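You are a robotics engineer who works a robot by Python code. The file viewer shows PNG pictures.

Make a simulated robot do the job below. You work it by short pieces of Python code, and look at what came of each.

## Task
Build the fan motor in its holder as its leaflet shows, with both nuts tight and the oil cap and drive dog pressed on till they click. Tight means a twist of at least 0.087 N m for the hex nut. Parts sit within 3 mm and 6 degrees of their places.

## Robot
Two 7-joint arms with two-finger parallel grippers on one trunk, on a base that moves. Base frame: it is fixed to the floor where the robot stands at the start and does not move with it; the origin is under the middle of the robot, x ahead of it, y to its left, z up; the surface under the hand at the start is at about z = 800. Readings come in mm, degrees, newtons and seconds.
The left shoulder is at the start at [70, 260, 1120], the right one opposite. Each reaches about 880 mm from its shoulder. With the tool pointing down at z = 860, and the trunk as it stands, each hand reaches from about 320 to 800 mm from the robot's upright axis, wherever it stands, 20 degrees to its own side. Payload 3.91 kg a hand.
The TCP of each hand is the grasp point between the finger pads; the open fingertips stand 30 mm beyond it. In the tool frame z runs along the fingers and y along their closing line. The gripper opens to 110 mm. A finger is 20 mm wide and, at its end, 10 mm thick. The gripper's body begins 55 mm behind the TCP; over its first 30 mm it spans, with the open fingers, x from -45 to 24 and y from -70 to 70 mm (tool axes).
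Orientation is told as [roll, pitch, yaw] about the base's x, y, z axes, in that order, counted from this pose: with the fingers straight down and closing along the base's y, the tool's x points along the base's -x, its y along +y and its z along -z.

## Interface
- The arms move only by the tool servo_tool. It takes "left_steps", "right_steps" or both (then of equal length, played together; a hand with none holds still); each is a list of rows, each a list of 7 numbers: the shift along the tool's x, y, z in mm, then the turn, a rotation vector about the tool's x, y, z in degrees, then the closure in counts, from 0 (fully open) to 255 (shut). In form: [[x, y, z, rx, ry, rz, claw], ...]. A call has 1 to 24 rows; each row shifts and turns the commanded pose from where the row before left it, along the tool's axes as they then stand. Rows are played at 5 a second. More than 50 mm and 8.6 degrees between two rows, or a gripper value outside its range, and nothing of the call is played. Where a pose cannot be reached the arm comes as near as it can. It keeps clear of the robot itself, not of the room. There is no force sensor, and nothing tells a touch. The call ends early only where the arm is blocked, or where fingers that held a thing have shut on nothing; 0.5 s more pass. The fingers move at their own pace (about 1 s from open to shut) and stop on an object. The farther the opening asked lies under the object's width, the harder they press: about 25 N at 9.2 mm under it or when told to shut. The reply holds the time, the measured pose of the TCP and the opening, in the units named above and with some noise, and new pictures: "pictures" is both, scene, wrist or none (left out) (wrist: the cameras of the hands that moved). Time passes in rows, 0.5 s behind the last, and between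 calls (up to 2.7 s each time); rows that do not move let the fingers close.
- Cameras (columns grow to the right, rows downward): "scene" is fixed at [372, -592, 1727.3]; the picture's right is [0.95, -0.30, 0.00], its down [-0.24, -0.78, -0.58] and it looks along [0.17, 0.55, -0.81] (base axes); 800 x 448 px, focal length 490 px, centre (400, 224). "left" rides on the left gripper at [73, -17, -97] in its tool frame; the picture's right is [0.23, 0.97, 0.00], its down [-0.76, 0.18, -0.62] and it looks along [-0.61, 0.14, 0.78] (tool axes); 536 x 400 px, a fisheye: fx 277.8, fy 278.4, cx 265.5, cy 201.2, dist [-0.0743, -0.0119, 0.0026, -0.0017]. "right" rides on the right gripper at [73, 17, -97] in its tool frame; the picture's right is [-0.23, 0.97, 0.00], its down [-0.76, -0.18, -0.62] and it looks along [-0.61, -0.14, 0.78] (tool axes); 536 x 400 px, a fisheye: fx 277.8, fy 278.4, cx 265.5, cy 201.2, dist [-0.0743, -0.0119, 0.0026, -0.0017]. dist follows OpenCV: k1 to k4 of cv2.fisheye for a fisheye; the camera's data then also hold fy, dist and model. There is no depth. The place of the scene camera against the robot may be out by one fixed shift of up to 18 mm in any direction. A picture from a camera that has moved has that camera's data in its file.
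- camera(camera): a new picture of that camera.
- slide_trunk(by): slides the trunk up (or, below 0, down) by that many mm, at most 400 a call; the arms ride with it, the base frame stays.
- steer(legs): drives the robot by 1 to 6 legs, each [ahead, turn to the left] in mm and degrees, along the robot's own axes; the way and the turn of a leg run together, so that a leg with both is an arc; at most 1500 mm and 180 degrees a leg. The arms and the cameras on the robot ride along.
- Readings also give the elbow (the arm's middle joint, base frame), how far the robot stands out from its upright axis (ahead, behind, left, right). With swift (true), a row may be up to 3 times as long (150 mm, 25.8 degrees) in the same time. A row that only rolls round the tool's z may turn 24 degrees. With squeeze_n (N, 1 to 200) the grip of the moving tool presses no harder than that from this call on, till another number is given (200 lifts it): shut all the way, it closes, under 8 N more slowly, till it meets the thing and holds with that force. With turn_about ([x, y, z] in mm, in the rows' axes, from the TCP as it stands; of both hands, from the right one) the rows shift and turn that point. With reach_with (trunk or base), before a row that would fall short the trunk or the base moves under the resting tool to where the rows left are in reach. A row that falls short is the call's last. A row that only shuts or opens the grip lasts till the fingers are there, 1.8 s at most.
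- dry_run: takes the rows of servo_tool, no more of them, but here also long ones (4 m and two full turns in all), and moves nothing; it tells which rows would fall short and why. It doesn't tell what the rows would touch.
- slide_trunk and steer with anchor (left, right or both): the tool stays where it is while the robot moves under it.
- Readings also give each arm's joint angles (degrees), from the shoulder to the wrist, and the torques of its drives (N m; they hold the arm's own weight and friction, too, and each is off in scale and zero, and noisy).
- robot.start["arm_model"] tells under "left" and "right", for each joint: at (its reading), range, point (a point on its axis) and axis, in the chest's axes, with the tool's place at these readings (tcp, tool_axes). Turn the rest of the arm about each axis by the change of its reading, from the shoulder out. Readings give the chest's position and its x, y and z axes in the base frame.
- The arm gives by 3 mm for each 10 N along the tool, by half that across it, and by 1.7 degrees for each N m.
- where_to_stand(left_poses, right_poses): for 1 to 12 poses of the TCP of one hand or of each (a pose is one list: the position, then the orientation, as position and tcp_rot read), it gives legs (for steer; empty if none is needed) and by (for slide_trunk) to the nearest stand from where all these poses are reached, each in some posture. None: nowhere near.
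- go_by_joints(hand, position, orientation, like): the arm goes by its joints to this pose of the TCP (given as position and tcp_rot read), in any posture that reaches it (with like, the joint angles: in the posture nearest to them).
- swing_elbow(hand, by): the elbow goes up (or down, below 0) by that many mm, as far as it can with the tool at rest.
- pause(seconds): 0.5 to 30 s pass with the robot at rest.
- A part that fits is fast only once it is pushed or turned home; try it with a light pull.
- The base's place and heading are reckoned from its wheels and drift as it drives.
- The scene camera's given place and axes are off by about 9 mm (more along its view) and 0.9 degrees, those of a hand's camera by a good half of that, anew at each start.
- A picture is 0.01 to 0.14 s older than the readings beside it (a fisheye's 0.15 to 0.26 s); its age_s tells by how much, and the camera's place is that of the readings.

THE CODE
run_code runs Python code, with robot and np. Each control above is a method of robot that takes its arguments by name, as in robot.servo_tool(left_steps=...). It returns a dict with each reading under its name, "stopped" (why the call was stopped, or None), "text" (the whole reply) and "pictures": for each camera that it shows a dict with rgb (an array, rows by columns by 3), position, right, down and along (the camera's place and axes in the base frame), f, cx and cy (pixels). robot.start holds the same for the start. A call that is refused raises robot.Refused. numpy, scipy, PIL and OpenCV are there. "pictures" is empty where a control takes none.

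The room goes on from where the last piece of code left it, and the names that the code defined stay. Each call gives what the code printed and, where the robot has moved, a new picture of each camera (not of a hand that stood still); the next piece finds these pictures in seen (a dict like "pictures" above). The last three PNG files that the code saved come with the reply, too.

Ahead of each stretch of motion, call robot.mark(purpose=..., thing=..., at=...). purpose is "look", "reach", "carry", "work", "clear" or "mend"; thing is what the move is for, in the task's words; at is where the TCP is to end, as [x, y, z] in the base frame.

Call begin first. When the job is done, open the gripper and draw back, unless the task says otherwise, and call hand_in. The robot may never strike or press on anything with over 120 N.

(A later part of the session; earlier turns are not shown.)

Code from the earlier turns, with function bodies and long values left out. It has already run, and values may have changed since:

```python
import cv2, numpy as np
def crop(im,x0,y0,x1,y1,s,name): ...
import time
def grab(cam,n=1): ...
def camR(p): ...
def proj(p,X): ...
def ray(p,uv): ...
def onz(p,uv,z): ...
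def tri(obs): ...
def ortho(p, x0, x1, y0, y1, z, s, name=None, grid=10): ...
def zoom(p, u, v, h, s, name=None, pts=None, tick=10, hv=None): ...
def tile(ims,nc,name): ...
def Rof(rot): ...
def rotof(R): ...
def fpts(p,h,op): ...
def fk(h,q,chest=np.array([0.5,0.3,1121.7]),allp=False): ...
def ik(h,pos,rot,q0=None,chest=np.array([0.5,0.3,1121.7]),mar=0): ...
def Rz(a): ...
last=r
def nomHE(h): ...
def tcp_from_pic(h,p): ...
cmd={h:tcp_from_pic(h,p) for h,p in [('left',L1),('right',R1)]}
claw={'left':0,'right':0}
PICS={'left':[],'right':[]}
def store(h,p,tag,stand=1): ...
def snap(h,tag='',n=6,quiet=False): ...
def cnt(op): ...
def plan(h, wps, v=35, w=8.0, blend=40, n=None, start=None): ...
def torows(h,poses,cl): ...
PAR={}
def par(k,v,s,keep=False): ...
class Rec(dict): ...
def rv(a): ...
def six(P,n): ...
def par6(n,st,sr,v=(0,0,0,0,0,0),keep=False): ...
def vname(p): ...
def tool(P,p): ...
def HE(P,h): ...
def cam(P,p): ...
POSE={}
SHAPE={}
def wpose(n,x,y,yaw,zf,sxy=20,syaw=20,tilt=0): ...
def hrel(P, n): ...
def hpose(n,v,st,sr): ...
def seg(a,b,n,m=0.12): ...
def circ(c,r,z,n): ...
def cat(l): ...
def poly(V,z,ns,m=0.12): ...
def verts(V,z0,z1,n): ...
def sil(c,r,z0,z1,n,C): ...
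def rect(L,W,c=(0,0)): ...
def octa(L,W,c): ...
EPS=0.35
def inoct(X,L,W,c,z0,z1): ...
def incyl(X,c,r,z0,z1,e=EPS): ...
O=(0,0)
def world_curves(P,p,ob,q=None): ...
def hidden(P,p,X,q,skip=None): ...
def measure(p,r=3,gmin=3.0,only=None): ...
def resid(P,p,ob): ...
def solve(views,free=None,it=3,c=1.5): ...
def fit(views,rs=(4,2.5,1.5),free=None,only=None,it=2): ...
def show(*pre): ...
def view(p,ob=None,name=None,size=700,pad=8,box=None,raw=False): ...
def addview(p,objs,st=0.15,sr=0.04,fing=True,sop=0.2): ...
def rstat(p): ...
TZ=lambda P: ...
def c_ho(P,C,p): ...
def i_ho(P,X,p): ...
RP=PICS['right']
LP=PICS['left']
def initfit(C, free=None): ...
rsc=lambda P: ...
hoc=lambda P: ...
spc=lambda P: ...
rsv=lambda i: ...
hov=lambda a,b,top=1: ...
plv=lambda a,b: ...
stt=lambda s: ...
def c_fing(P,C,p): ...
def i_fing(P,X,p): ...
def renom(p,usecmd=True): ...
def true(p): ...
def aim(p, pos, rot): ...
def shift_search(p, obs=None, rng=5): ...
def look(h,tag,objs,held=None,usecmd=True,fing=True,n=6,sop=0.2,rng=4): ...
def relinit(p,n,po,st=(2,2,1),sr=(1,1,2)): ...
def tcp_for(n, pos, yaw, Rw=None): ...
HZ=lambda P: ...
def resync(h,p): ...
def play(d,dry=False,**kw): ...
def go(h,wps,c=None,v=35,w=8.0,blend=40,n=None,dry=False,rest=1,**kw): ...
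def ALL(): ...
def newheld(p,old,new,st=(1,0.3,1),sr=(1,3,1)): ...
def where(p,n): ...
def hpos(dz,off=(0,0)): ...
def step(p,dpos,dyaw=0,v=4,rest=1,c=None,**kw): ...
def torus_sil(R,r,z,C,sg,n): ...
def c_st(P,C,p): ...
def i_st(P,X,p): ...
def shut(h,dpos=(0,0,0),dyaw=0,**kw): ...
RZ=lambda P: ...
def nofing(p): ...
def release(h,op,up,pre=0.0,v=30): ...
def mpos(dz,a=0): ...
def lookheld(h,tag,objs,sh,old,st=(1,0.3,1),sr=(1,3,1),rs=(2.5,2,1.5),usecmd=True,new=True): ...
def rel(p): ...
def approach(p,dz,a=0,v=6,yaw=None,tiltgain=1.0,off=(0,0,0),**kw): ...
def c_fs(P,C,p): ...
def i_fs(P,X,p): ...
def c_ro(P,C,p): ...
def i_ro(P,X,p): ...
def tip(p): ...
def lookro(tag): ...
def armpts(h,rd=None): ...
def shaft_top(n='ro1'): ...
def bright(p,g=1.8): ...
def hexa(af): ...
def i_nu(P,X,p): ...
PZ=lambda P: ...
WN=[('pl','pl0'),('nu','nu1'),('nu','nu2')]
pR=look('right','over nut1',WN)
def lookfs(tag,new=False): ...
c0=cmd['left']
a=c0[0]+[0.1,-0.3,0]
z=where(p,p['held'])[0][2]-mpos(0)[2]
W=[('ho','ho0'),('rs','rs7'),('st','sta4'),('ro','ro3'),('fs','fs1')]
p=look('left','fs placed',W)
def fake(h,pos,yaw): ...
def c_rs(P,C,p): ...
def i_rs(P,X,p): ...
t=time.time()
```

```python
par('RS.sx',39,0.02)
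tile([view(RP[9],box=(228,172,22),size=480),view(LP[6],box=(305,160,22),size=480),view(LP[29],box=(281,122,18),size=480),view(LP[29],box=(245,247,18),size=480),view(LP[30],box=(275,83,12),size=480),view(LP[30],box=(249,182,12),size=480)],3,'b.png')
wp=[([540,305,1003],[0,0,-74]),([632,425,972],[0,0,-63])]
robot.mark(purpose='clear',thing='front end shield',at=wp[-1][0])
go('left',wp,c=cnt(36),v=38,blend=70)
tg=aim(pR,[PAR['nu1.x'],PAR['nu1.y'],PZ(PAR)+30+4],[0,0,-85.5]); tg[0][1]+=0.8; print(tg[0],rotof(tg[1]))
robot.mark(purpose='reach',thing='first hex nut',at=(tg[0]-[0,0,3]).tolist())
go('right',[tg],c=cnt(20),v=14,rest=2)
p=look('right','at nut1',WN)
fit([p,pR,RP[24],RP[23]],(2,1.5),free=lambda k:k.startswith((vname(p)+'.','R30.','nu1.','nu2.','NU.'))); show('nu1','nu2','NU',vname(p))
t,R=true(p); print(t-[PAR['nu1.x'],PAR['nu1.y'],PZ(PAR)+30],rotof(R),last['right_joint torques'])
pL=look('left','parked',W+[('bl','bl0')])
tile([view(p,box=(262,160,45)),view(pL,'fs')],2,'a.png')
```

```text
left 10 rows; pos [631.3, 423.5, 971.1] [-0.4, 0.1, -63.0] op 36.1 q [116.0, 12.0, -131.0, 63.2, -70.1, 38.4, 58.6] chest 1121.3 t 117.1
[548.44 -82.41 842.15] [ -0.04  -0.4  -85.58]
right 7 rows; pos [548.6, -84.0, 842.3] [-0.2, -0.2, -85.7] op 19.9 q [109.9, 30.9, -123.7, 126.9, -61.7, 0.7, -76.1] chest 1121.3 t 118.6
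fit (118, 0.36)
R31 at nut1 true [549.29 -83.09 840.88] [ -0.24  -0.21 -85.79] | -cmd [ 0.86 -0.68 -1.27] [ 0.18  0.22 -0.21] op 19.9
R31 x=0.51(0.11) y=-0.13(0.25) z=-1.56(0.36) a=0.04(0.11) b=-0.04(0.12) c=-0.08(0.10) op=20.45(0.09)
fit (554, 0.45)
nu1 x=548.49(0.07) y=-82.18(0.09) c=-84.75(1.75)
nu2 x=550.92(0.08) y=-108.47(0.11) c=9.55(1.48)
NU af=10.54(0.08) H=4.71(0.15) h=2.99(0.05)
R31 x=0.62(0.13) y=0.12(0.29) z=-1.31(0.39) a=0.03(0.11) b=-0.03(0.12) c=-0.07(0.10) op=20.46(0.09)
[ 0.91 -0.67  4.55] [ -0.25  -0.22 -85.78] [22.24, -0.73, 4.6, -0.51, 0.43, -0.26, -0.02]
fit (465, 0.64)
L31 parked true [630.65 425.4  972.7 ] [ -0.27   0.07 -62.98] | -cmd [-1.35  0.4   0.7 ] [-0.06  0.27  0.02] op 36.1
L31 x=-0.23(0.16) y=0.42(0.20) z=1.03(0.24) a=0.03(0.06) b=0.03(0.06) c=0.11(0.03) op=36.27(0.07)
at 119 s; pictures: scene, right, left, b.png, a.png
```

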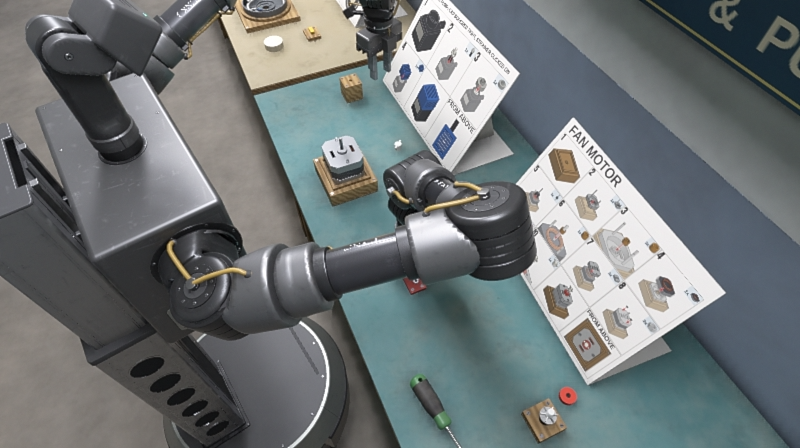

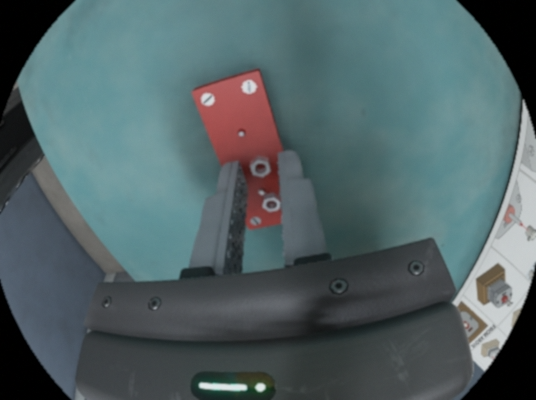

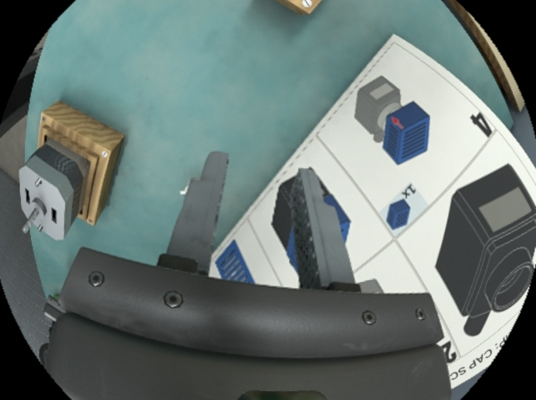

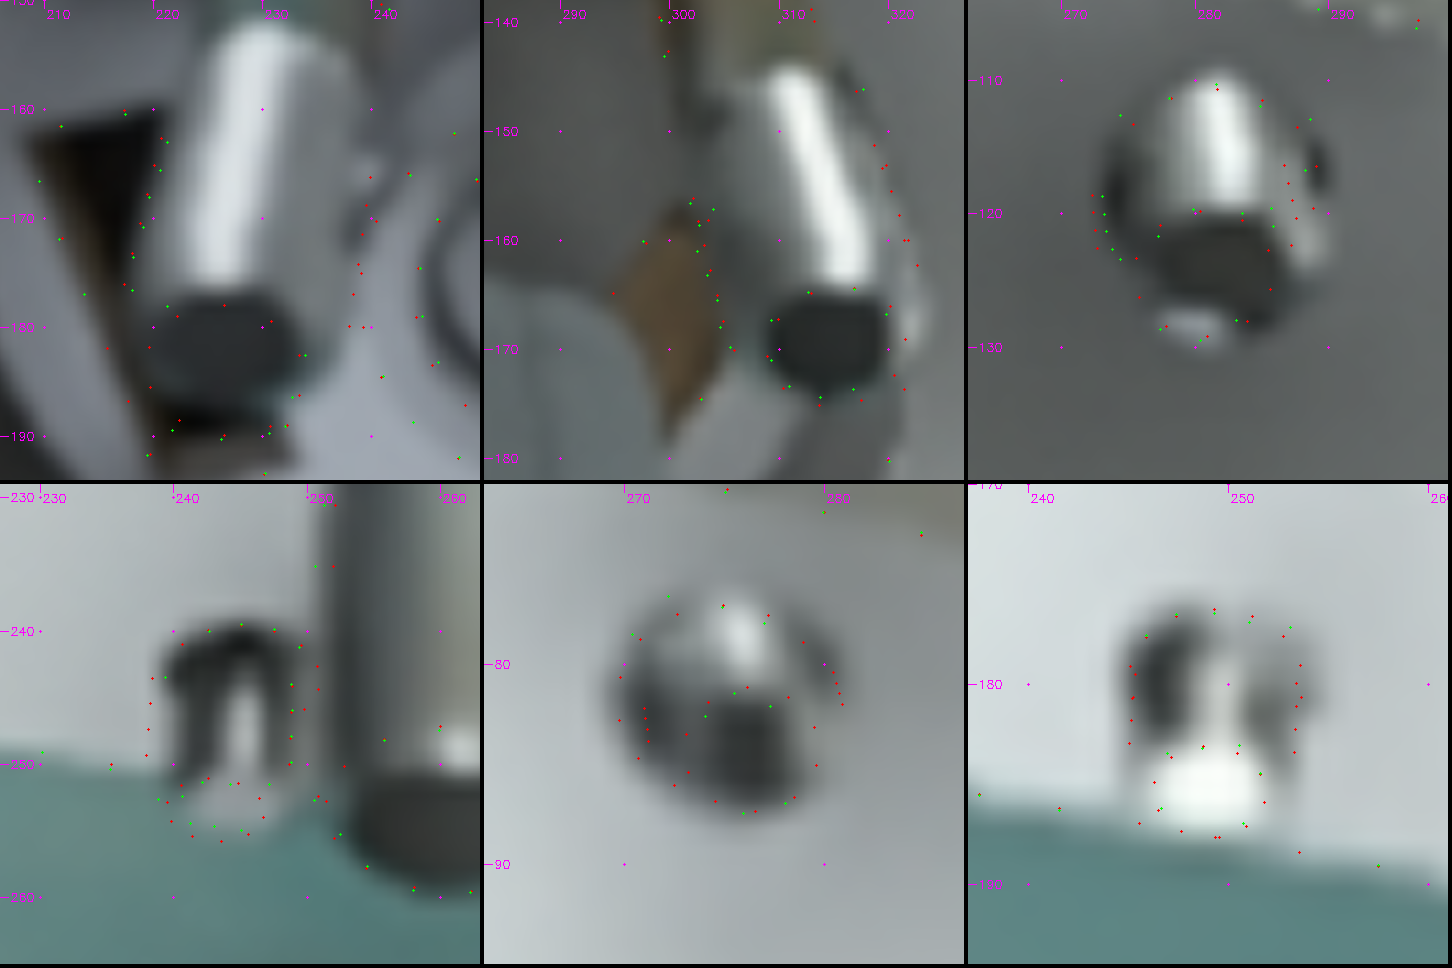

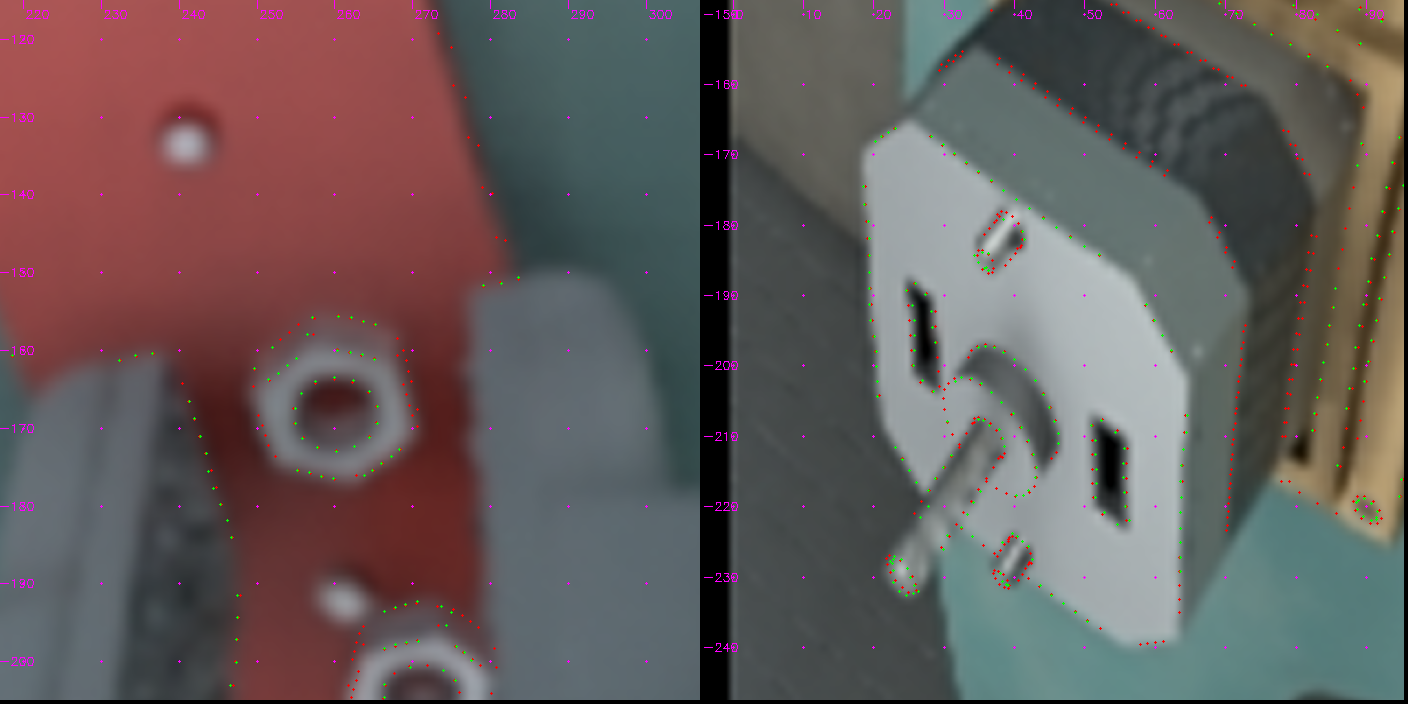

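```python
print(true(RP[11])[0][2]-(PAR['table']+PAR['HO.h']))
step(p,[-0.7,0.6,-3.4],dyaw=0.3,v=2,rest=2)
p=look('right','at nut1 low',WN)
t,R=true(p); print(t-[PAR['nu1.x'],PAR['nu1.y'],PZ(PAR)+30],rotof(R),last['right_joint torques'])
```

```text
31.090791012137288
right 6 rows; pos [548.2, -83.2, 838.2] [-0.2, -0.2, -85.4] op 19.9 q [109.5, 30.8, -123.8, 126.8, -61.6, 0.3, -76.6] chest 1121.3 t 119.9
fit (139, 0.31)
R32 at nut1 low true [549.06 -82.01 838.73] [ -0.19  -0.2  -85.34] | -cmd [ 1.33 -0.2  -0.02] [ 0.19  0.16 -0.06] op 19.9
R32 x=0.59(0.09) y=0.42(0.11) z=-0.05(0.19) a=-0.00(0.11) b=0.00(0.12) c=0.01(0.09) op=20.54(0.09)
[0.57 0.17 2.15] [ -0.19  -0.2  -85.34] [22.27, -0.31, 4.77, -0.81, 0.43, -0.21, -0.02]
at 120 s; pictures: scene
```

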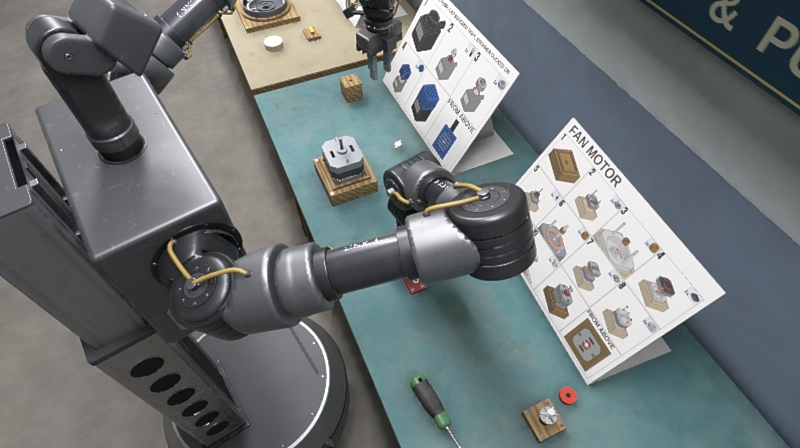

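```python
c0=cmd['right']; a=(c0[0]+[-0.3,-0.1,-1.2],c0[1])
play({'right':([a,a,a,a],[claw['right'],255])})
p=look('right','grip nut1',[('pl','pl0'),('nu','nu2')],fing=False); relinit(p,'nuH','nu1',st=(1,0.5,0.3),sr=(0.5,0.5,3)); p['objs'].append(('nu','nuH')); p['held']='nuH'
fit([p],(2,1.5),free=lambda k:k.startswith((vname(p)+'.','nuH.'))); show('nuH')
t,R=true(p); print(t-[PAR['nu1.x'],PAR['nu1.y'],PZ(PAR)+30],rotof(R),last['right_joint torques'])
view(bright(p,1.3),box=(262,165,40),name='a.png')
for s in (1,-1):
    sp_=mpos(71.5+31,s*39)
    for y in (15,-100,-200,-310):
        pr=Rz(-17.07)@(sp_-[78,12.7,0]); q,e=ik('right',pr,[0,0,y-17.07],q0=[118,-13,-109,90,-63,27,-63-(y+84)]); print(s,y,q.round(0),round(e,2))
```

```text
right 4 rows; pos [547.7, -82.5, 837.7] [-0.2, -0.2, -85.4] op 9.1 q [109.4, 30.7, -123.8, 126.8, -61.6, 0.2, -76.5] chest 1121.3 t 121.2
fit (27, 0.15)
R33 grip nut1 true [548.34 -81.73 838.08] [ -0.2   -0.22 -85.34] | -cmd [0.9  0.18 0.53] [ 0.17  0.17 -0.06] op 9.1
R33 x=0.33(0.18) y=0.25(0.14) z=0.09(0.42) a=-0.01(0.12) b=-0.01(0.12) c=-0.01(0.11) op=9.10(0.00)
fit (53, 0.16)
nuH x=-0.02(0.21) y=-0.33(0.13) z=-31.48(0.29) a=0.25(0.50) b=0.19(0.49) c=0.31(2.76)
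[-0.14  0.44  1.5 ] [ -0.2   -0.22 -85.34] [20.45, -1.16, 4.12, -1.01, 0.56, -0.23, -0.04]
1 15 [ 118.   -7. -109.   99.  -63.   24. -160.] 0.0
1 -100 [ 118.   -7. -109.   99.  -63.   24.  -45.] 0.0
1 -200 [ 118.   -7. -109.   99.  -63.   24.   55.] 0.0
1 -310 [ 118.   -7. -109.   99.  -63.   24.  165.] 0.0
-1 15 [ 118.  -20. -111.   81.  -64.   30. -165.] 0.0
-1 -100 [ 114.  -19. -106.   79.  -70.   27.  -53.] 0.0
-1 -200 [ 114.  -19. -106.   79.  -70.   27.   47.] 0.0
-1 -310 [ 115.  -19. -108.   80.  -68.   28.  157.] 0.0
at 121 s; pictures: scene, right, a.png
```

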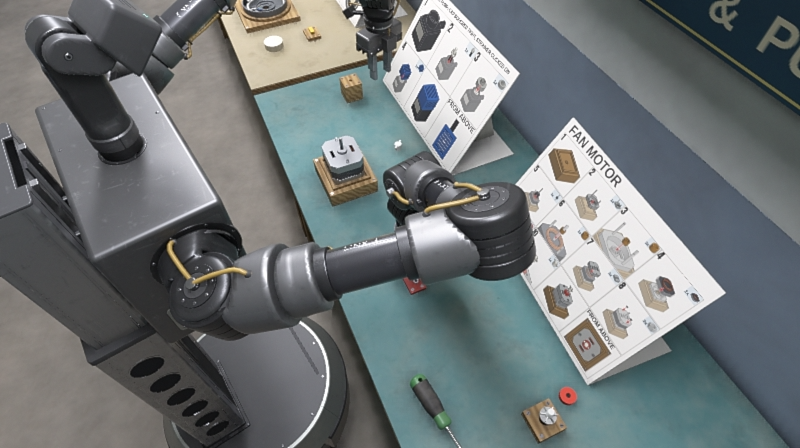

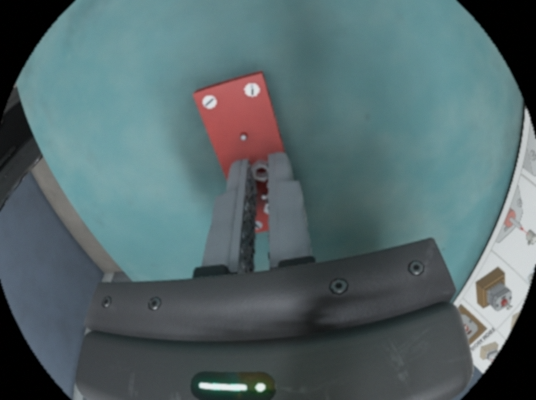

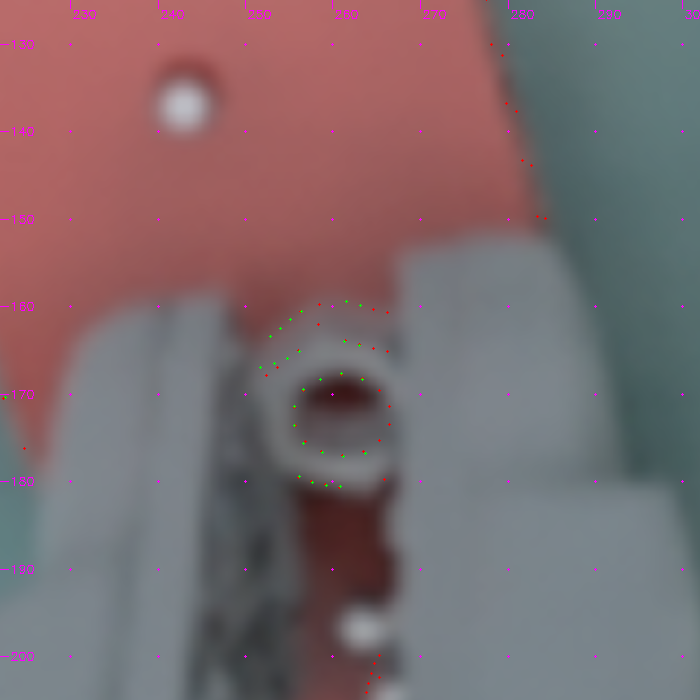

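```python
fit([LP[30],pL],(1.5,),free=lambda k:k.startswith(('L30.','L31.','rs7.','sta4.','ro3.','fs1.'))); show('rs7','fs1')
t=mpos(71.5+31.5+9,39)+[-1,0,0]; R=Rof([0,0,10]); c0=cmd['right']; print(t)
wp=[(c0[0]+[-3,15,130],Rz(22)@c0[1]),(t+[0,-6,22],R),(t,R)]
go('right',wp,dry=True,blend=[90,25])
robot.mark(purpose='carry',thing='first hex nut',at=(t-[0,0,9]).tolist())
go('right',wp,blend=[90,25],v=36,rest=2)
p=lookheld('right','nut1 over stud',W,'nu','nuH',st=(1,0.3,0.2),sr=(0.3,0.5,2))
fit([LP[30],pL,p],(2,1.5),free=lambda k:k.startswith((vname(p)+'.','L30.','L31.','rs7.','sta4.','ro3.','fs1.'))); show('rs7','fs1',vname(p)); rstat(p)
print(where(p,p['held'])[0]-mpos(PAR['RS.sz'],39))
tile([view(p,'fs'),view(bright(p,1.2),box=(262,160,35))],2,'a.png')
```

```text
fit (750, 0.62)
rs7 x=478.60(0.19) y=224.28(0.21) c=-84.29(0.24)
fs1 x=478.46(0.10) y=223.79(0.14) c=-83.94(0.14) z=43.80(0.13)
[481.48 185.47 951.68]
16 rows: every row is in reach
right 17 rows; pos [482.8, 184.8, 953.3] [0.2, 0.0, 9.9] op 9.1 q [122.4, -8.1, -112.6, 100.0, -57.1, 26.8, -153.2] chest 1120.7 t 124.8
fit (245, 0.54)
R34 nut1 over stud true [481.57 183.92 951.52] [ 0.39 -0.    9.91] | -cmd [ 0.09 -1.55 -0.16] [ 0.38  0.06 -0.09] op 9.1
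R34 x=-1.16(0.09) y=-1.30(0.07) z=-0.74(0.11) a=0.15(0.05) b=0.01(0.05) c=-0.01(0.06) op=9.10(0.00)
fit (266, 0.55)
nu_R34 x=-0.05(0.19) y=-0.36(0.13) z=-31.48(0.20) a=0.25(0.30) b=0.20(0.50) c=0.31(1.96)
R34 x=-1.15(0.09) y=-1.31(0.08) z=-0.76(0.11) a=0.15(0.05) b=0.01(0.05) c=-0.01(0.06) op=9.10(0.00)
R34 part vs motor [  2.96 -40.5   80.33] [ 0.6   0.3  94.51] tq [22.03, 5.81, 4.64, -3.92, 0.36, -0.16, -0.01]
fit (1036, 0.59)
rs7 x=478.44(0.17) y=224.27(0.16) c=-84.07(0.23)
fs1 x=478.45(0.08) y=223.88(0.10) c=-84.00(0.10) z=43.78(0.09)
R34 x=-1.18(0.13) y=-1.20(0.15) z=-0.71(0.15) a=0.11(0.07) b=0.00(0.06) c=-0.02(0.06) op=9.10(0.00)
R34 ('ho', 'ho0') top:44 -0.13/0.15 bot:16 0.17/0.17 ver:10 0.01/0.23 rim:8 0.33/0.33 out:5 -0.34/0.34 scr:20 -0.14/0.18
R34 ('rs', 'rs7') bot:3 -0.09/0.22 stop:4 0.56/0.56
R34 ('ro', 'ro3') shaft:13 0.59/0.64 tip:10 -0.20/0.42
R34 ('fs', 'fs1') top:53 0.03/0.14 bot:4 -0.14/0.14 boss:12 0.00/0.12 bossb:9 0.01/0.12 hole:6 0.31/0.31 slot:23 0.38/0.38 holes:8 -0.31/0.31
R34 ('nu', 'nu_R34') top:8 0.46/0.46 bot:4 0.16/0.16 hole:10 -0.54/0.54
[-0.94 -1.62  8.86]
at 125 s; pictures: scene, right, a.png
```

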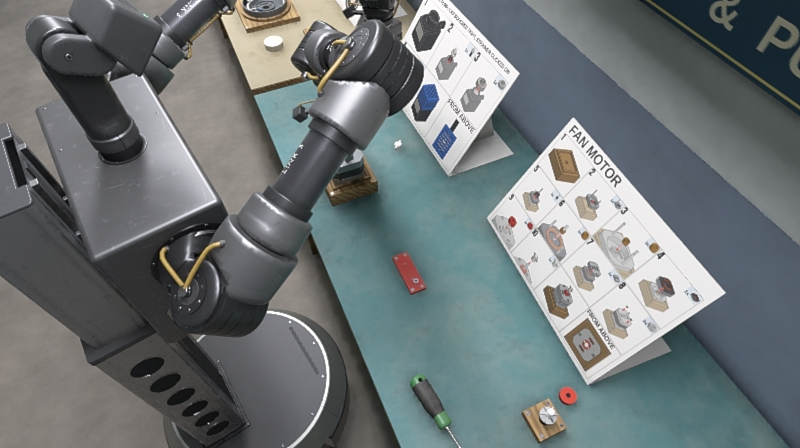

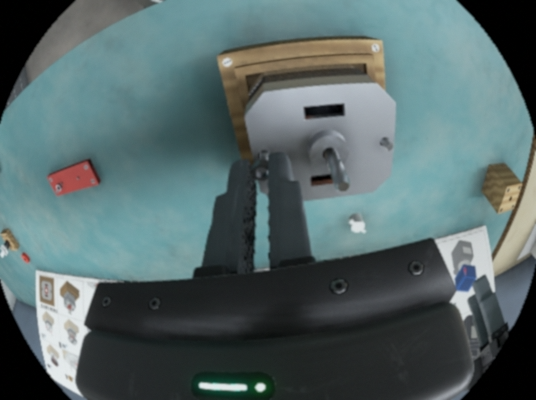

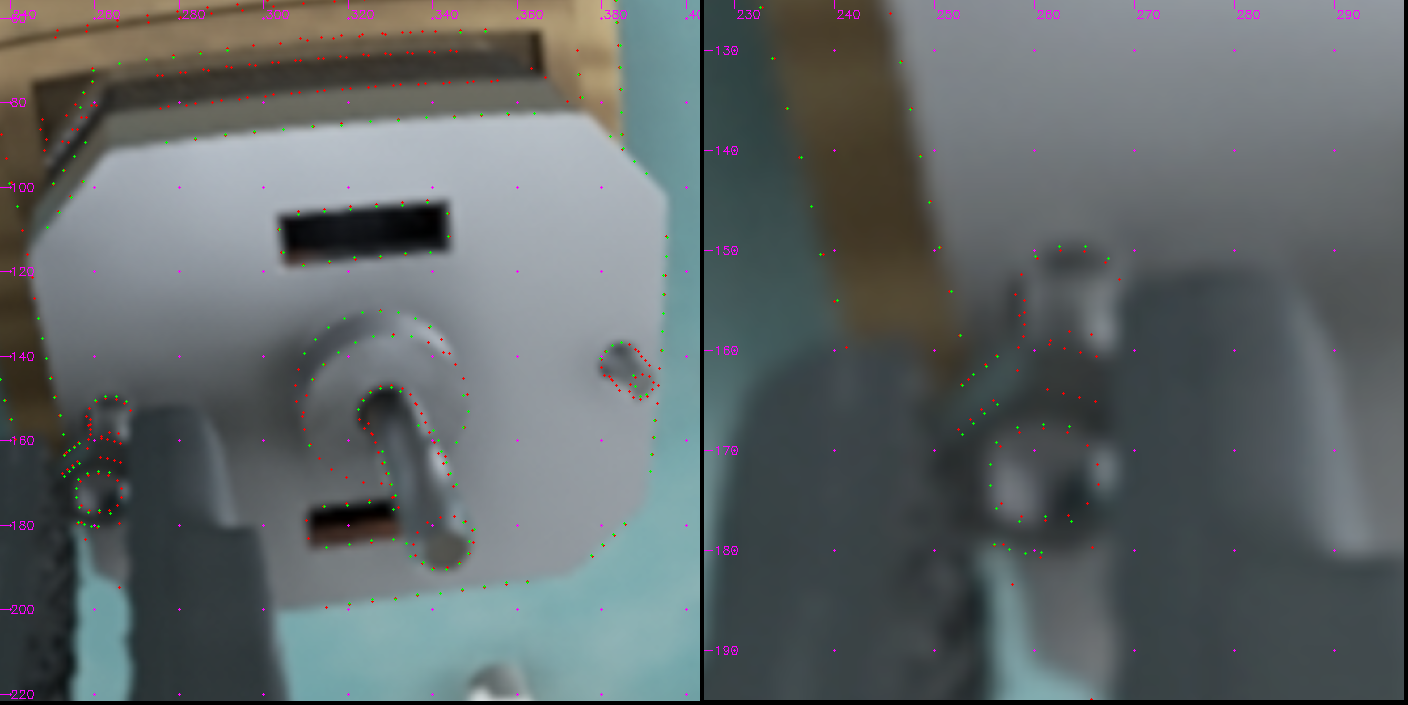

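```python
def studpos(s):
    a=mpos(PAR['RS.sz'],39*s); t,R=POSE['fs1'](PAR,None); b=t+R@[39*s,0,0]; a[:2]=0.6*a[:2]+0.4*b[:2]; return a
def looknut(tag,s,held=None,new=False,**kw):
    held=held or [q['held'] for q in RP if 'held' in q][-1]
    p=look('right',tag,W,held=('nu',held),fing=False); p['held']=held
    if new:
        nm='nu_'+vname(p); newheld(p,held,nm,kw.get('st',(1,0.3,0.5)),kw.get('sr',(0.3,2,3))); p['held']=nm
        fit([p],(2,1.5),free=lambda k:k.startswith(nm+'.')); show(nm)
    t,R=true(p); print('nut-stud',where(p,p['held'])[0]-studpos(s),'tcp z over shield',round(t[2]-mpos(PAR['fs1.z']+PAR['FS.H'])[2],2),'tilt',np.degrees([R[1,2],-R[0,2]]),'tq',last['right_joint torques']); return p
d=studpos(1)-where(p,p['held'])[0]; c0=cmd['right']
go('right',[(c0[0]+d*[0.85,0.85,1]+[0,0,1.3],rv([-0.3,0,0])@c0[1])],v=3,rest=2)
p=looknut('nut1 near stud',1)
```

```text
right 7 rows; pos [483.5, 187.4, 945.0] [-0.2, 0.2, 9.9] op 9.1 q [121.6, -8.8, -113.2, 99.2, -57.1, 26.8, -153.6] chest 1120.7 t 126.3
fit (249, 0.55)
R35 nut1 near stud true [482.54 185.93 944.66] [-0.15  0.23  9.84] | -cmd [ 0.24 -0.79  0.55] [ 0.11  0.2  -0.16] op 9.1
R35 x=-0.37(0.08) y=-1.03(0.07) z=-0.25(0.11) a=0.07(0.05) b=0.00(0.05) c=-0.07(0.05) op=9.10(0.00)
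nut-stud [-0.05  0.14  1.99] tcp z over shield 41.38 tilt [-0.19  0.2 ] tq [21.74, 6.41, 4.43, -3.68, 0.44, -0.18, -0.03]
at 126 s; pictures: scene, right
```

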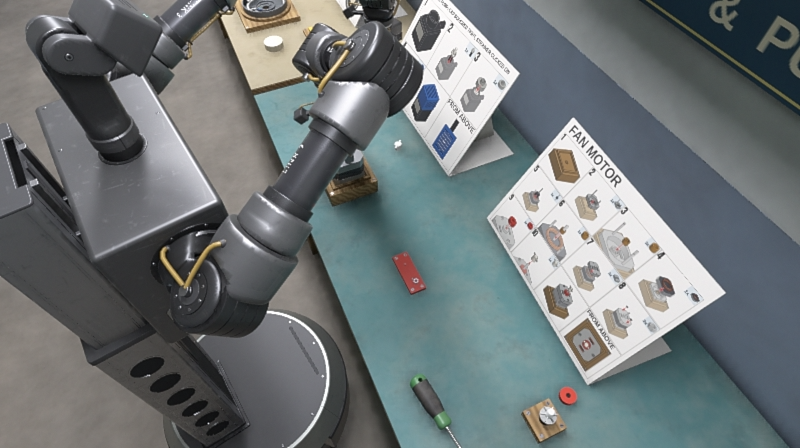

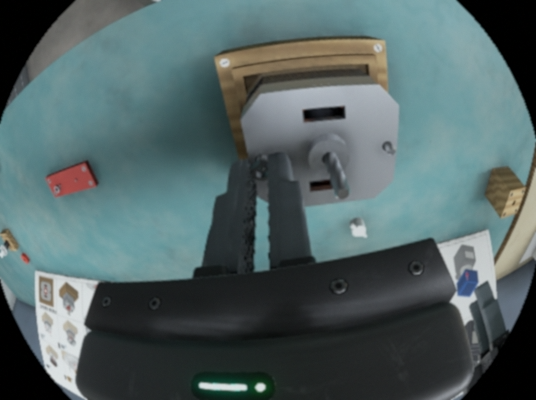

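```python
step(p,[0,-0.1,-3.6],v=1.5,rest=2)
p=looknut('nut1 on stud',1,new=True)
view(bright(p,1.5),box=(262,165,35),name='a.png',raw=True)
print(robot.dry_run(right_steps=[[0,0,0.07,0,0,22,255]]*15)['text'])
```

```text
right 7 rows; pos [482.6, 185.9, 941.2] [-0.2, 0.2, 9.9] op 9.1 q [121.2, -8.8, -113.4, 99.3, -57.0, 26.3, -153.5] chest 1120.7 t 127.8
fit (250, 0.53)
R36 nut1 on stud true [482.57 185.65 941.43] [-0.26  0.21  9.86] | -cmd [ 0.27 -0.96  0.92] [ 0.01  0.17 -0.14] op 9.1
R36 x=-0.26(0.08) y=-0.47(0.06) z=0.40(0.10) a=-0.00(0.05) b=-0.02(0.05) c=-0.05(0.06) op=9.10(0.00)
fit (265, 0.53)
nu_R36 x=0.10(0.37) y=-0.10(0.21) z=-31.60(0.46) a=0.23(0.30) b=0.50(1.89) c=-0.04(2.79)
nut-stud [ 0.09  0.08 -1.37] tcp z over shield 38.14 tilt [-0.29  0.17] tq [21.89, 5.93, 4.47, -3.82, 0.4, -0.25, -0.03]
every row is in reach
at 128 s; pictures: scene, right, a.png
```

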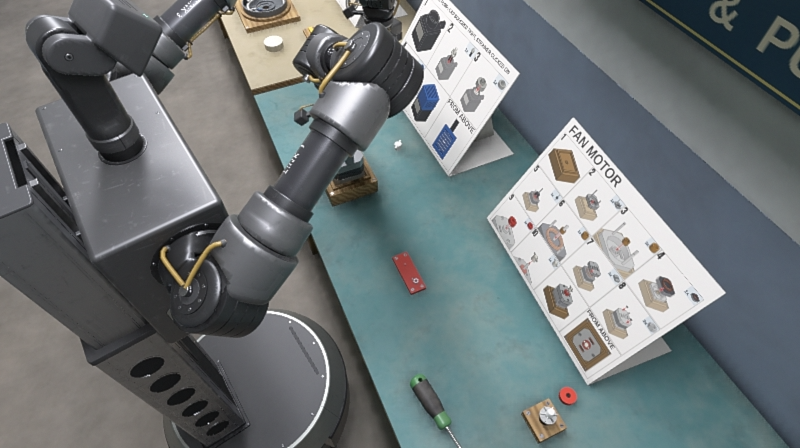

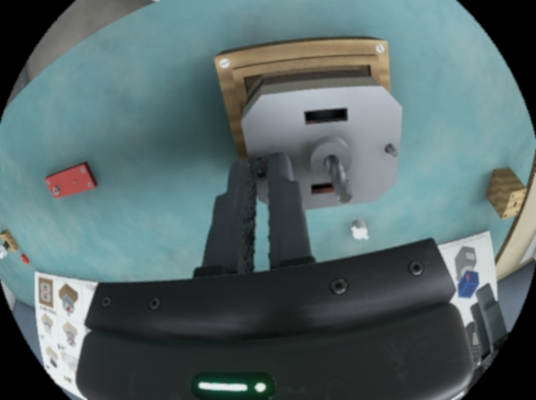

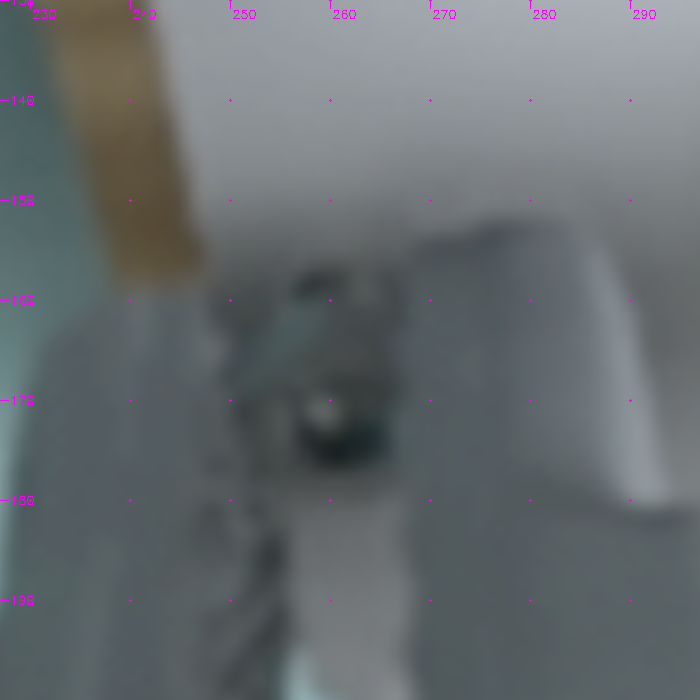

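```python
step(p,[0,0,-1.8],v=1.5,rest=2)
p=looknut('nut1 on stud2',1)
```

```text
right 5 rows; pos [483.2, 186.4, 940.3] [-0.2, 0.2, 9.9] op 9.1 q [121.0, -8.8, -113.5, 99.2, -56.9, 26.2, -153.6] chest 1120.7 t 128.9
fit (239, 0.55)
R37 nut1 on stud2 true [482.79 185.7  939.74] [-0.19  0.2   9.88] | -cmd [ 0.49 -0.92  1.03] [ 0.08  0.17 -0.12] op 9.1
R37 x=-0.82(0.08) y=-1.26(0.06) z=-0.29(0.10) a=0.02(0.05) b=0.03(0.05) c=-0.01(0.05) op=9.10(0.00)
nut-stud [ 0.32  0.17 -3.05] tcp z over shield 36.46 tilt [-0.22  0.17] tq [21.88, 5.68, 4.37, -3.56, 0.41, -0.2, -0.03]
at 129 s; pictures: scene
```

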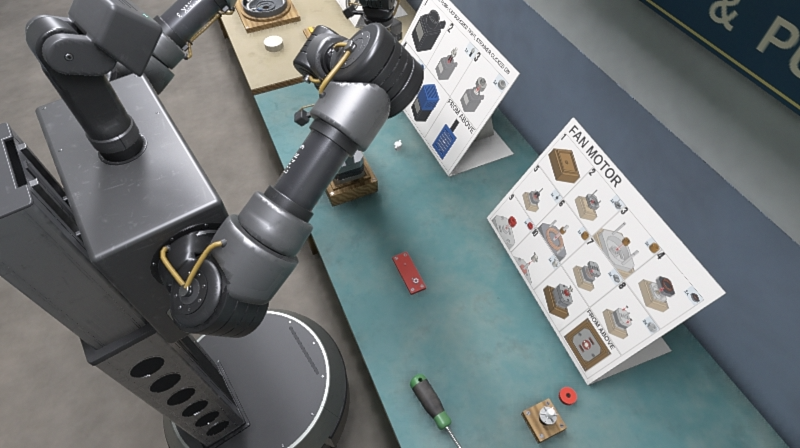

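```python
step(p,[-0.2,-0.1,-1.9],v=1.5,rest=2)
p=looknut('nut1 on stud3',1,new=True)
tile([view(bright(q,1.6),box=(262,165,25),raw=True,size=500) for q in RP[36:39]],3,'a.png')
```

```text
right 5 rows; pos [484.1, 187.0, 936.9] [-0.2, 0.1, 9.9] op 9.3 q [120.9, -8.8, -113.5, 99.5, -56.9, 25.8, -153.3] chest 1120.7 t 130.0
fit (240, 0.55)
R38 nut1 on stud3 true [482.9  185.75 938.42] [-0.15  0.19  9.86] | -cmd [ 0.8  -0.77  1.6 ] [ 0.12  0.16 -0.14] op 9.3
R38 x=-0.67(0.08) y=-0.91(0.06) z=0.88(0.10) a=-0.05(0.05) b=0.09(0.05) c=0.00(0.05) op=9.30(0.00)
fit (257, 0.49)
nu_R38 x=0.21(0.35) y=-0.21(0.20) z=-31.55(0.46) a=0.24(0.30) b=1.08(1.69) c=0.90(2.18)
nut-stud [ 0.56  0.16 -4.33] tcp z over shield 35.13 tilt [-0.18  0.16] tq [21.06, 5.1, 4.45, -2.72, 0.49, 0.33, -0.03]
at 130 s; pictures: scene, a.png
```

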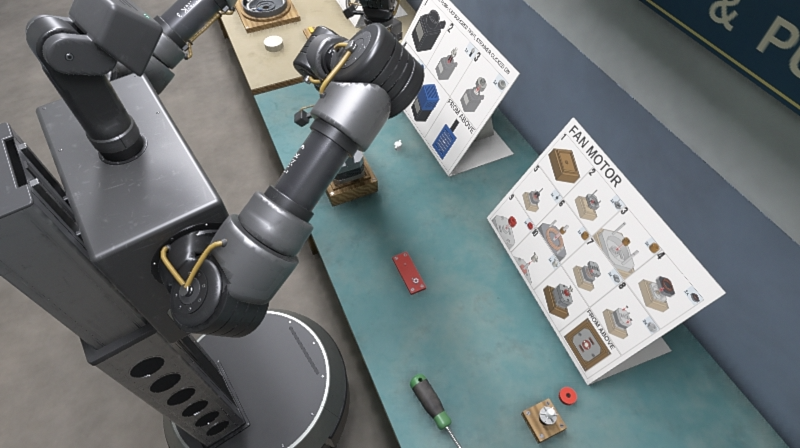

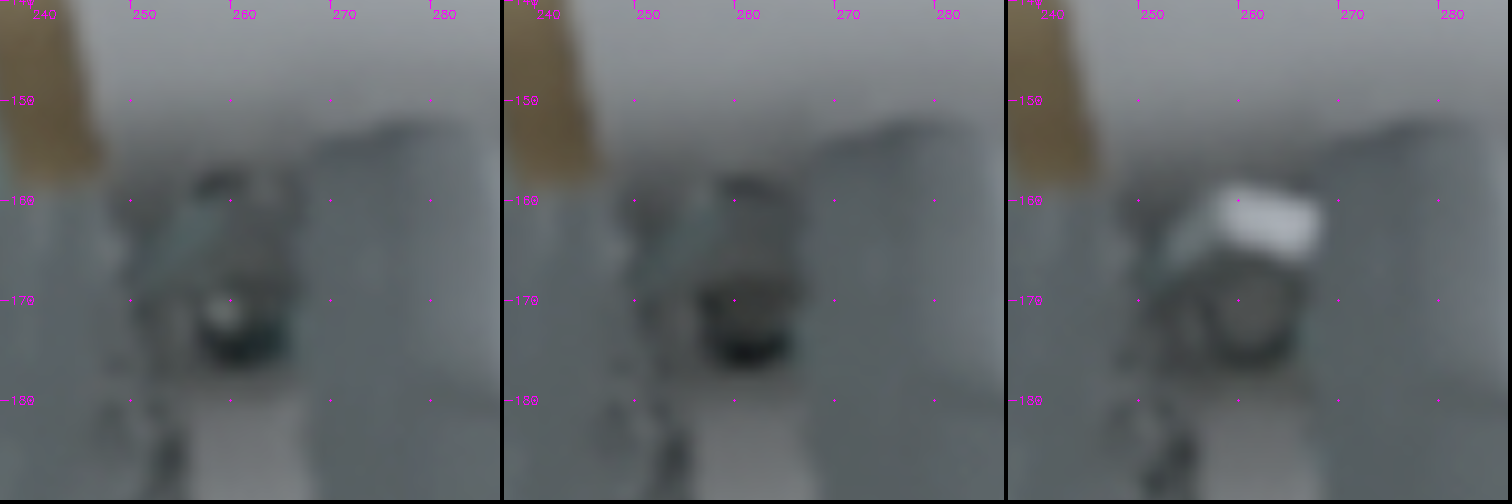

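```python
def spin(h,deg,dz=0,c=None,wmax=23,rest=1,dxy=(0,0),about=(0,-0.25)):
    # turn about the vertical through the held nut; deg<0 is clockwise from above
    t0,R0_=cmd[h]; n=int(np.ceil(abs(deg)/wmax))+1
    wv=np.ones(n); wv[0]=wv[-1]=0.5; u=np.cumsum(wv)/wv.sum()
    ps=[(t0+np.array([dxy[0],dxy[1],dz])*s,R0_@rv([0,0,-deg*s])) for s in u]
    return ps+[ps[-1]]*rest
robot.mark(purpose='work',thing='first hex nut',at=(cmd['right'][0]-[0,0,1]).tolist())
try:
    play({'right':(spin('right',-160,dz=-0.5,dxy=(-0.3,0)),None)})
    p=looknut('nut1 turned 160',1)
    tile([view(bright(p,1.4),box=(262,165,35),raw=True),view(p,'fs')],2,'a.png')
except robot.Refused as e: print('refused',e)
```

```text
right 9 rows; pos [480.9, 186.6, 937.3] [0.2, -0.3, -150.0] op 9.3 q [114.8, -7.1, -105.3, 98.2, -68.3, 22.0, 3.2] chest 1120.7 t 132.1
fit (226, 0.65)
R39 nut1 turned 160 true [482.32 185.5  938.13] [   0.29   -0.38 -149.57] | -cmd [ 0.53 -1.02  1.82] [-0.14  0.19  0.43] op 9.3
R39 x=1.02(0.09) y=-1.12(0.06) z=0.52(0.11) a=-0.13(0.05) b=-0.01(0.06) c=0.40(0.06) op=9.30(0.00)
nut-stud [-0.56 -0.   -4.62] tcp z over shield 34.85 tilt [-0.44  0.18] tq [22.55, 5.15, 4.51, -4.26, 0.15, -0.91, -0.02]
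at 132 s; pictures: scene, right, a.png
```

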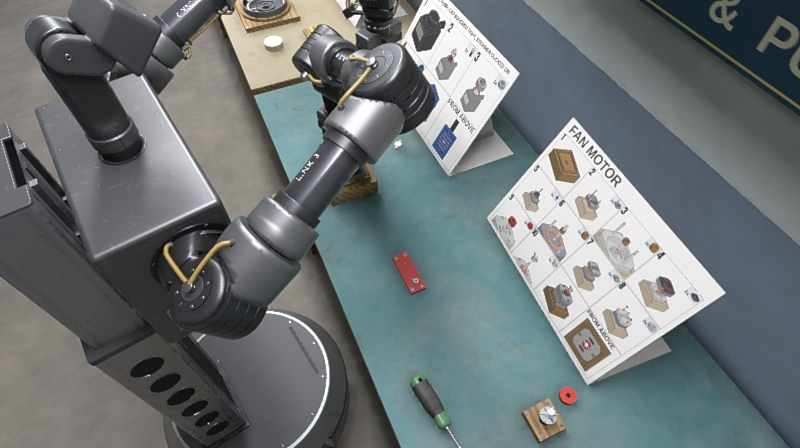

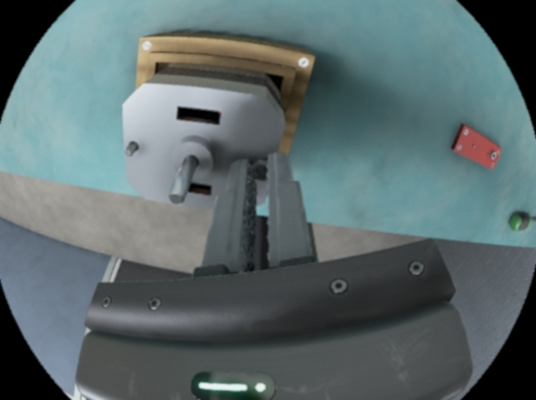

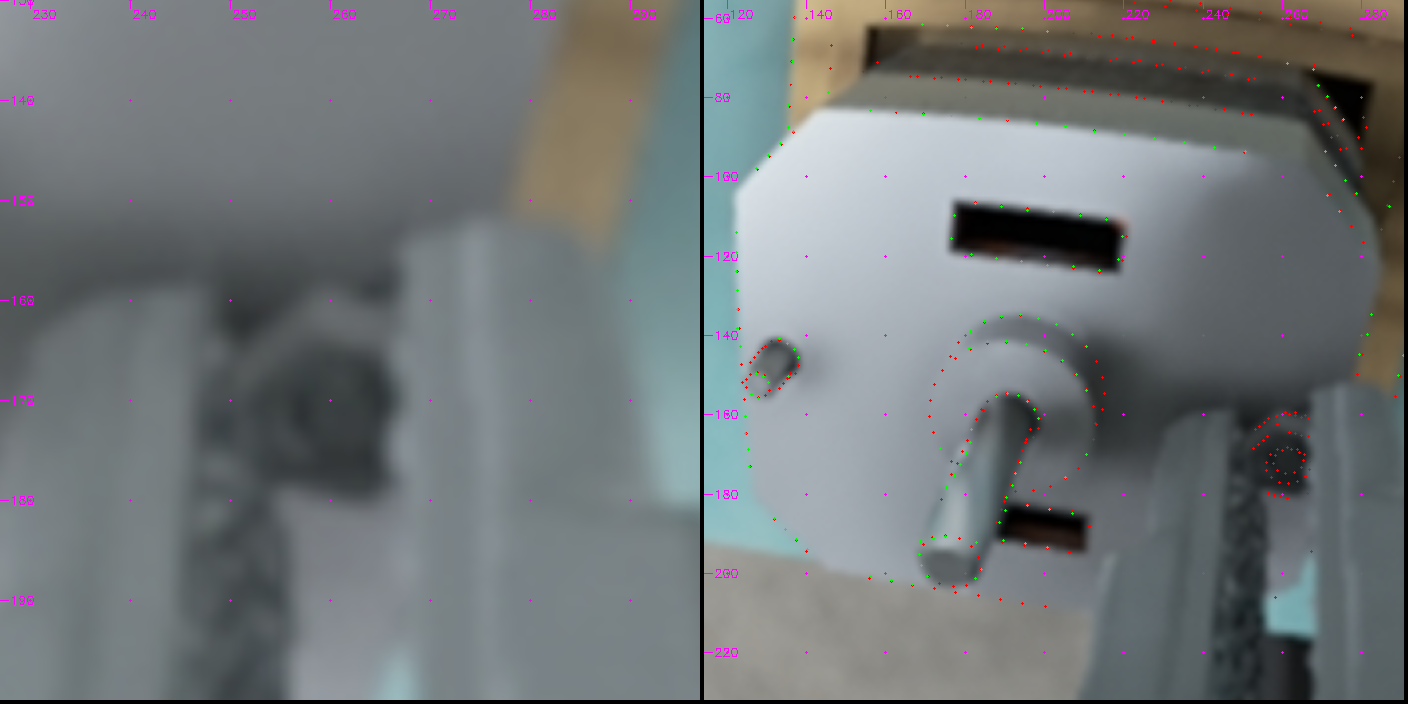

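```python
play({'right':(spin('right',-160,dz=-0.6,dxy=(0.15,0)),None)})
p=looknut('nut1 turned 320',1)
tile([view(bright(p,1.4),box=(262,165,35),raw=True),view(p,'fs')],2,'a.png')
```

```text
right 9 rows; pos [483.8, 186.4, 936.9] [-0.2, 0.0, 49.7] op 9.3 q [112.8, -6.9, -102.9, 97.3, -71.6, 20.5, 162.3] chest 1120.9 t 134.4
fit (224, 0.63)
R40 nut1 turned 320 true [482.67 185.91 937.82] [-0.17 -0.12 49.75] | -cmd [ 0.72 -0.61  2.11] [ 0.28 -0.21 -0.25] op 9.3
R40 x=-0.78(0.08) y=-0.84(0.09) z=0.68(0.12) a=0.15(0.05) b=-0.09(0.05) c=0.04(0.06) op=9.30(0.00)
nut-stud [ 0.58  0.6  -4.93] tcp z over shield 34.54 tilt [-0.02 -0.21] tq [21.16, 3.34, 4.69, -1.65, 0.43, 0.48, -0.07]
at 134 s; pictures: scene, right, a.png
```

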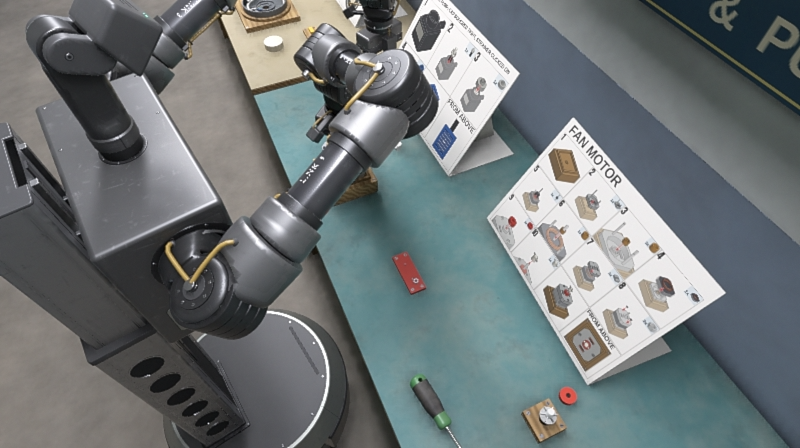

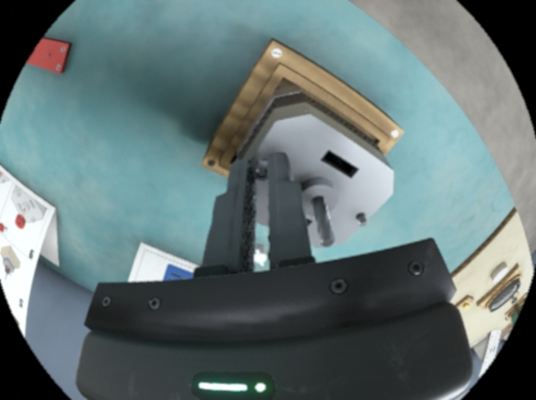

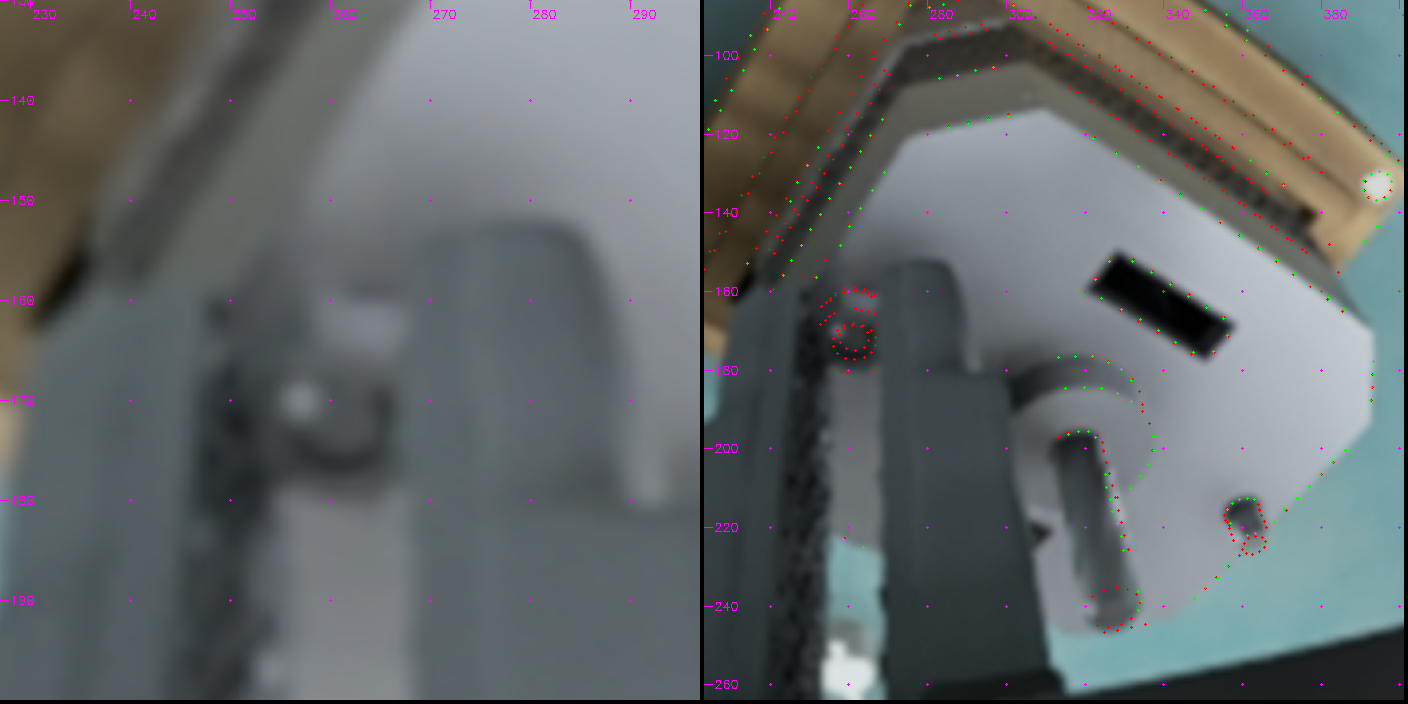

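```python
def windback(deg=300,dz=0,dxy=(0,0),op=17,rest=1):
    c0=cmd['right']; ps=[c0]+spin('right',deg,dz=dz,dxy=dxy,rest=rest)
    return play({'right':(ps,cnt(op))})
windback(dz=1.5,dxy=(0,-0.2))
wpose('nuA',*studpos(1)[:2],-10,lambda P:RZ(P)+P['fs1.z']+P['FS.H']+P['nuA.z'],sxy=0.4,syaw=10); par('nuA.z',3,2)
p=look('right','nut1 open',W+[('nu','nuA')])
q=look('left','side nut1',W+[('bl','bl0')])
fit([p],(2,1.5),free=lambda k:k.startswith(('nuA.',))); show('nuA'); rstat(p)
t,R=true(p); print('tcp-stud',t-studpos(1),'over shield',t[2]-mpos(PAR['fs1.z']+PAR['FS.H'])[2],last['right_joint torques'])
q['objs'].append(('nu','nuA'))
tile([view(bright(p,1.3),box=(262,168,25),raw=True),view(bright(p,1.3),box=(262,168,25)),view(q,'nuA',raw=True),view(q,'nuA')],2,'a.png')
```

```text
right 17 rows; pos [482.3, 186.0, 939.1] [-0.4, -0.1, -10.0] op 17.2 q [127.4, -12.1, -122.5, 100.6, -43.8, 29.3, -129.0] chest 1120.7 t 138.5
fit (224, 1.06)
R41 nut1 open true [482.51 186.59 938.15] [ -0.1   -0.27 -10.73] | -cmd [0.56 0.28 0.94] [ 0.16 -0.25 -0.73] op 17.2
R41 x=-0.28(0.09) y=0.36(0.06) z=-0.31(0.12) a=0.30(0.05) b=-0.19(0.06) c=-0.77(0.07) op=18.07(0.10)
fit (462, 0.7)
L32 side nut1 true [630.67 425.87 972.31] [ -0.27  -0.03 -63.02] | -cmd [-1.33  0.87  0.31] [-0.14  0.23 -0.02] op 36.1
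L32 x=-0.45(0.17) y=0.29(0.21) z=0.63(0.25) a=-0.05(0.07) b=-0.01(0.06) c=0.07(0.02) op=36.25(0.07)
fit (225, 0.99)
nuA x=482.50(0.36) y=185.12(0.28) c=-16.01(2.77) z=3.96(0.62)
R41 ('ho', 'ho0') top:19 -0.17/0.24 ver:5 -0.08/0.08 rim:5 0.14/0.30 out:6 -0.06/0.26 scr:20 0.01/0.40
R41 ('rs', 'rs7') stop:5 0.67/0.71
R41 ('ro', 'ro3') shaft:11 0.20/0.46 tip:7 -0.49/0.49
R41 ('fs', 'fs1') top:45 0.23/0.38 boss:14 -0.23/0.23 bossb:9 0.16/0.16 hole:6 0.20/0.20 slot:24 0.31/0.37 holes:5 -0.86/0.86
R41 ('nu', 'nuA') top:13 0.29/0.53 ver:2 -0.02/0.04
R41 ('fing', 'tool') tipm:5 0.25/0.25 farm:20 -0.41/0.41 endm:1 -0.34/0.34 endp:3 0.53/0.53
tcp-stud [ 0.01  1.27 26.95] over shield 34.8647720162312 [21.14, 7.24, 2.86, -4.38, 0.33, -0.19, -0.05]
at 138 s; pictures: scene, right, a.png
```

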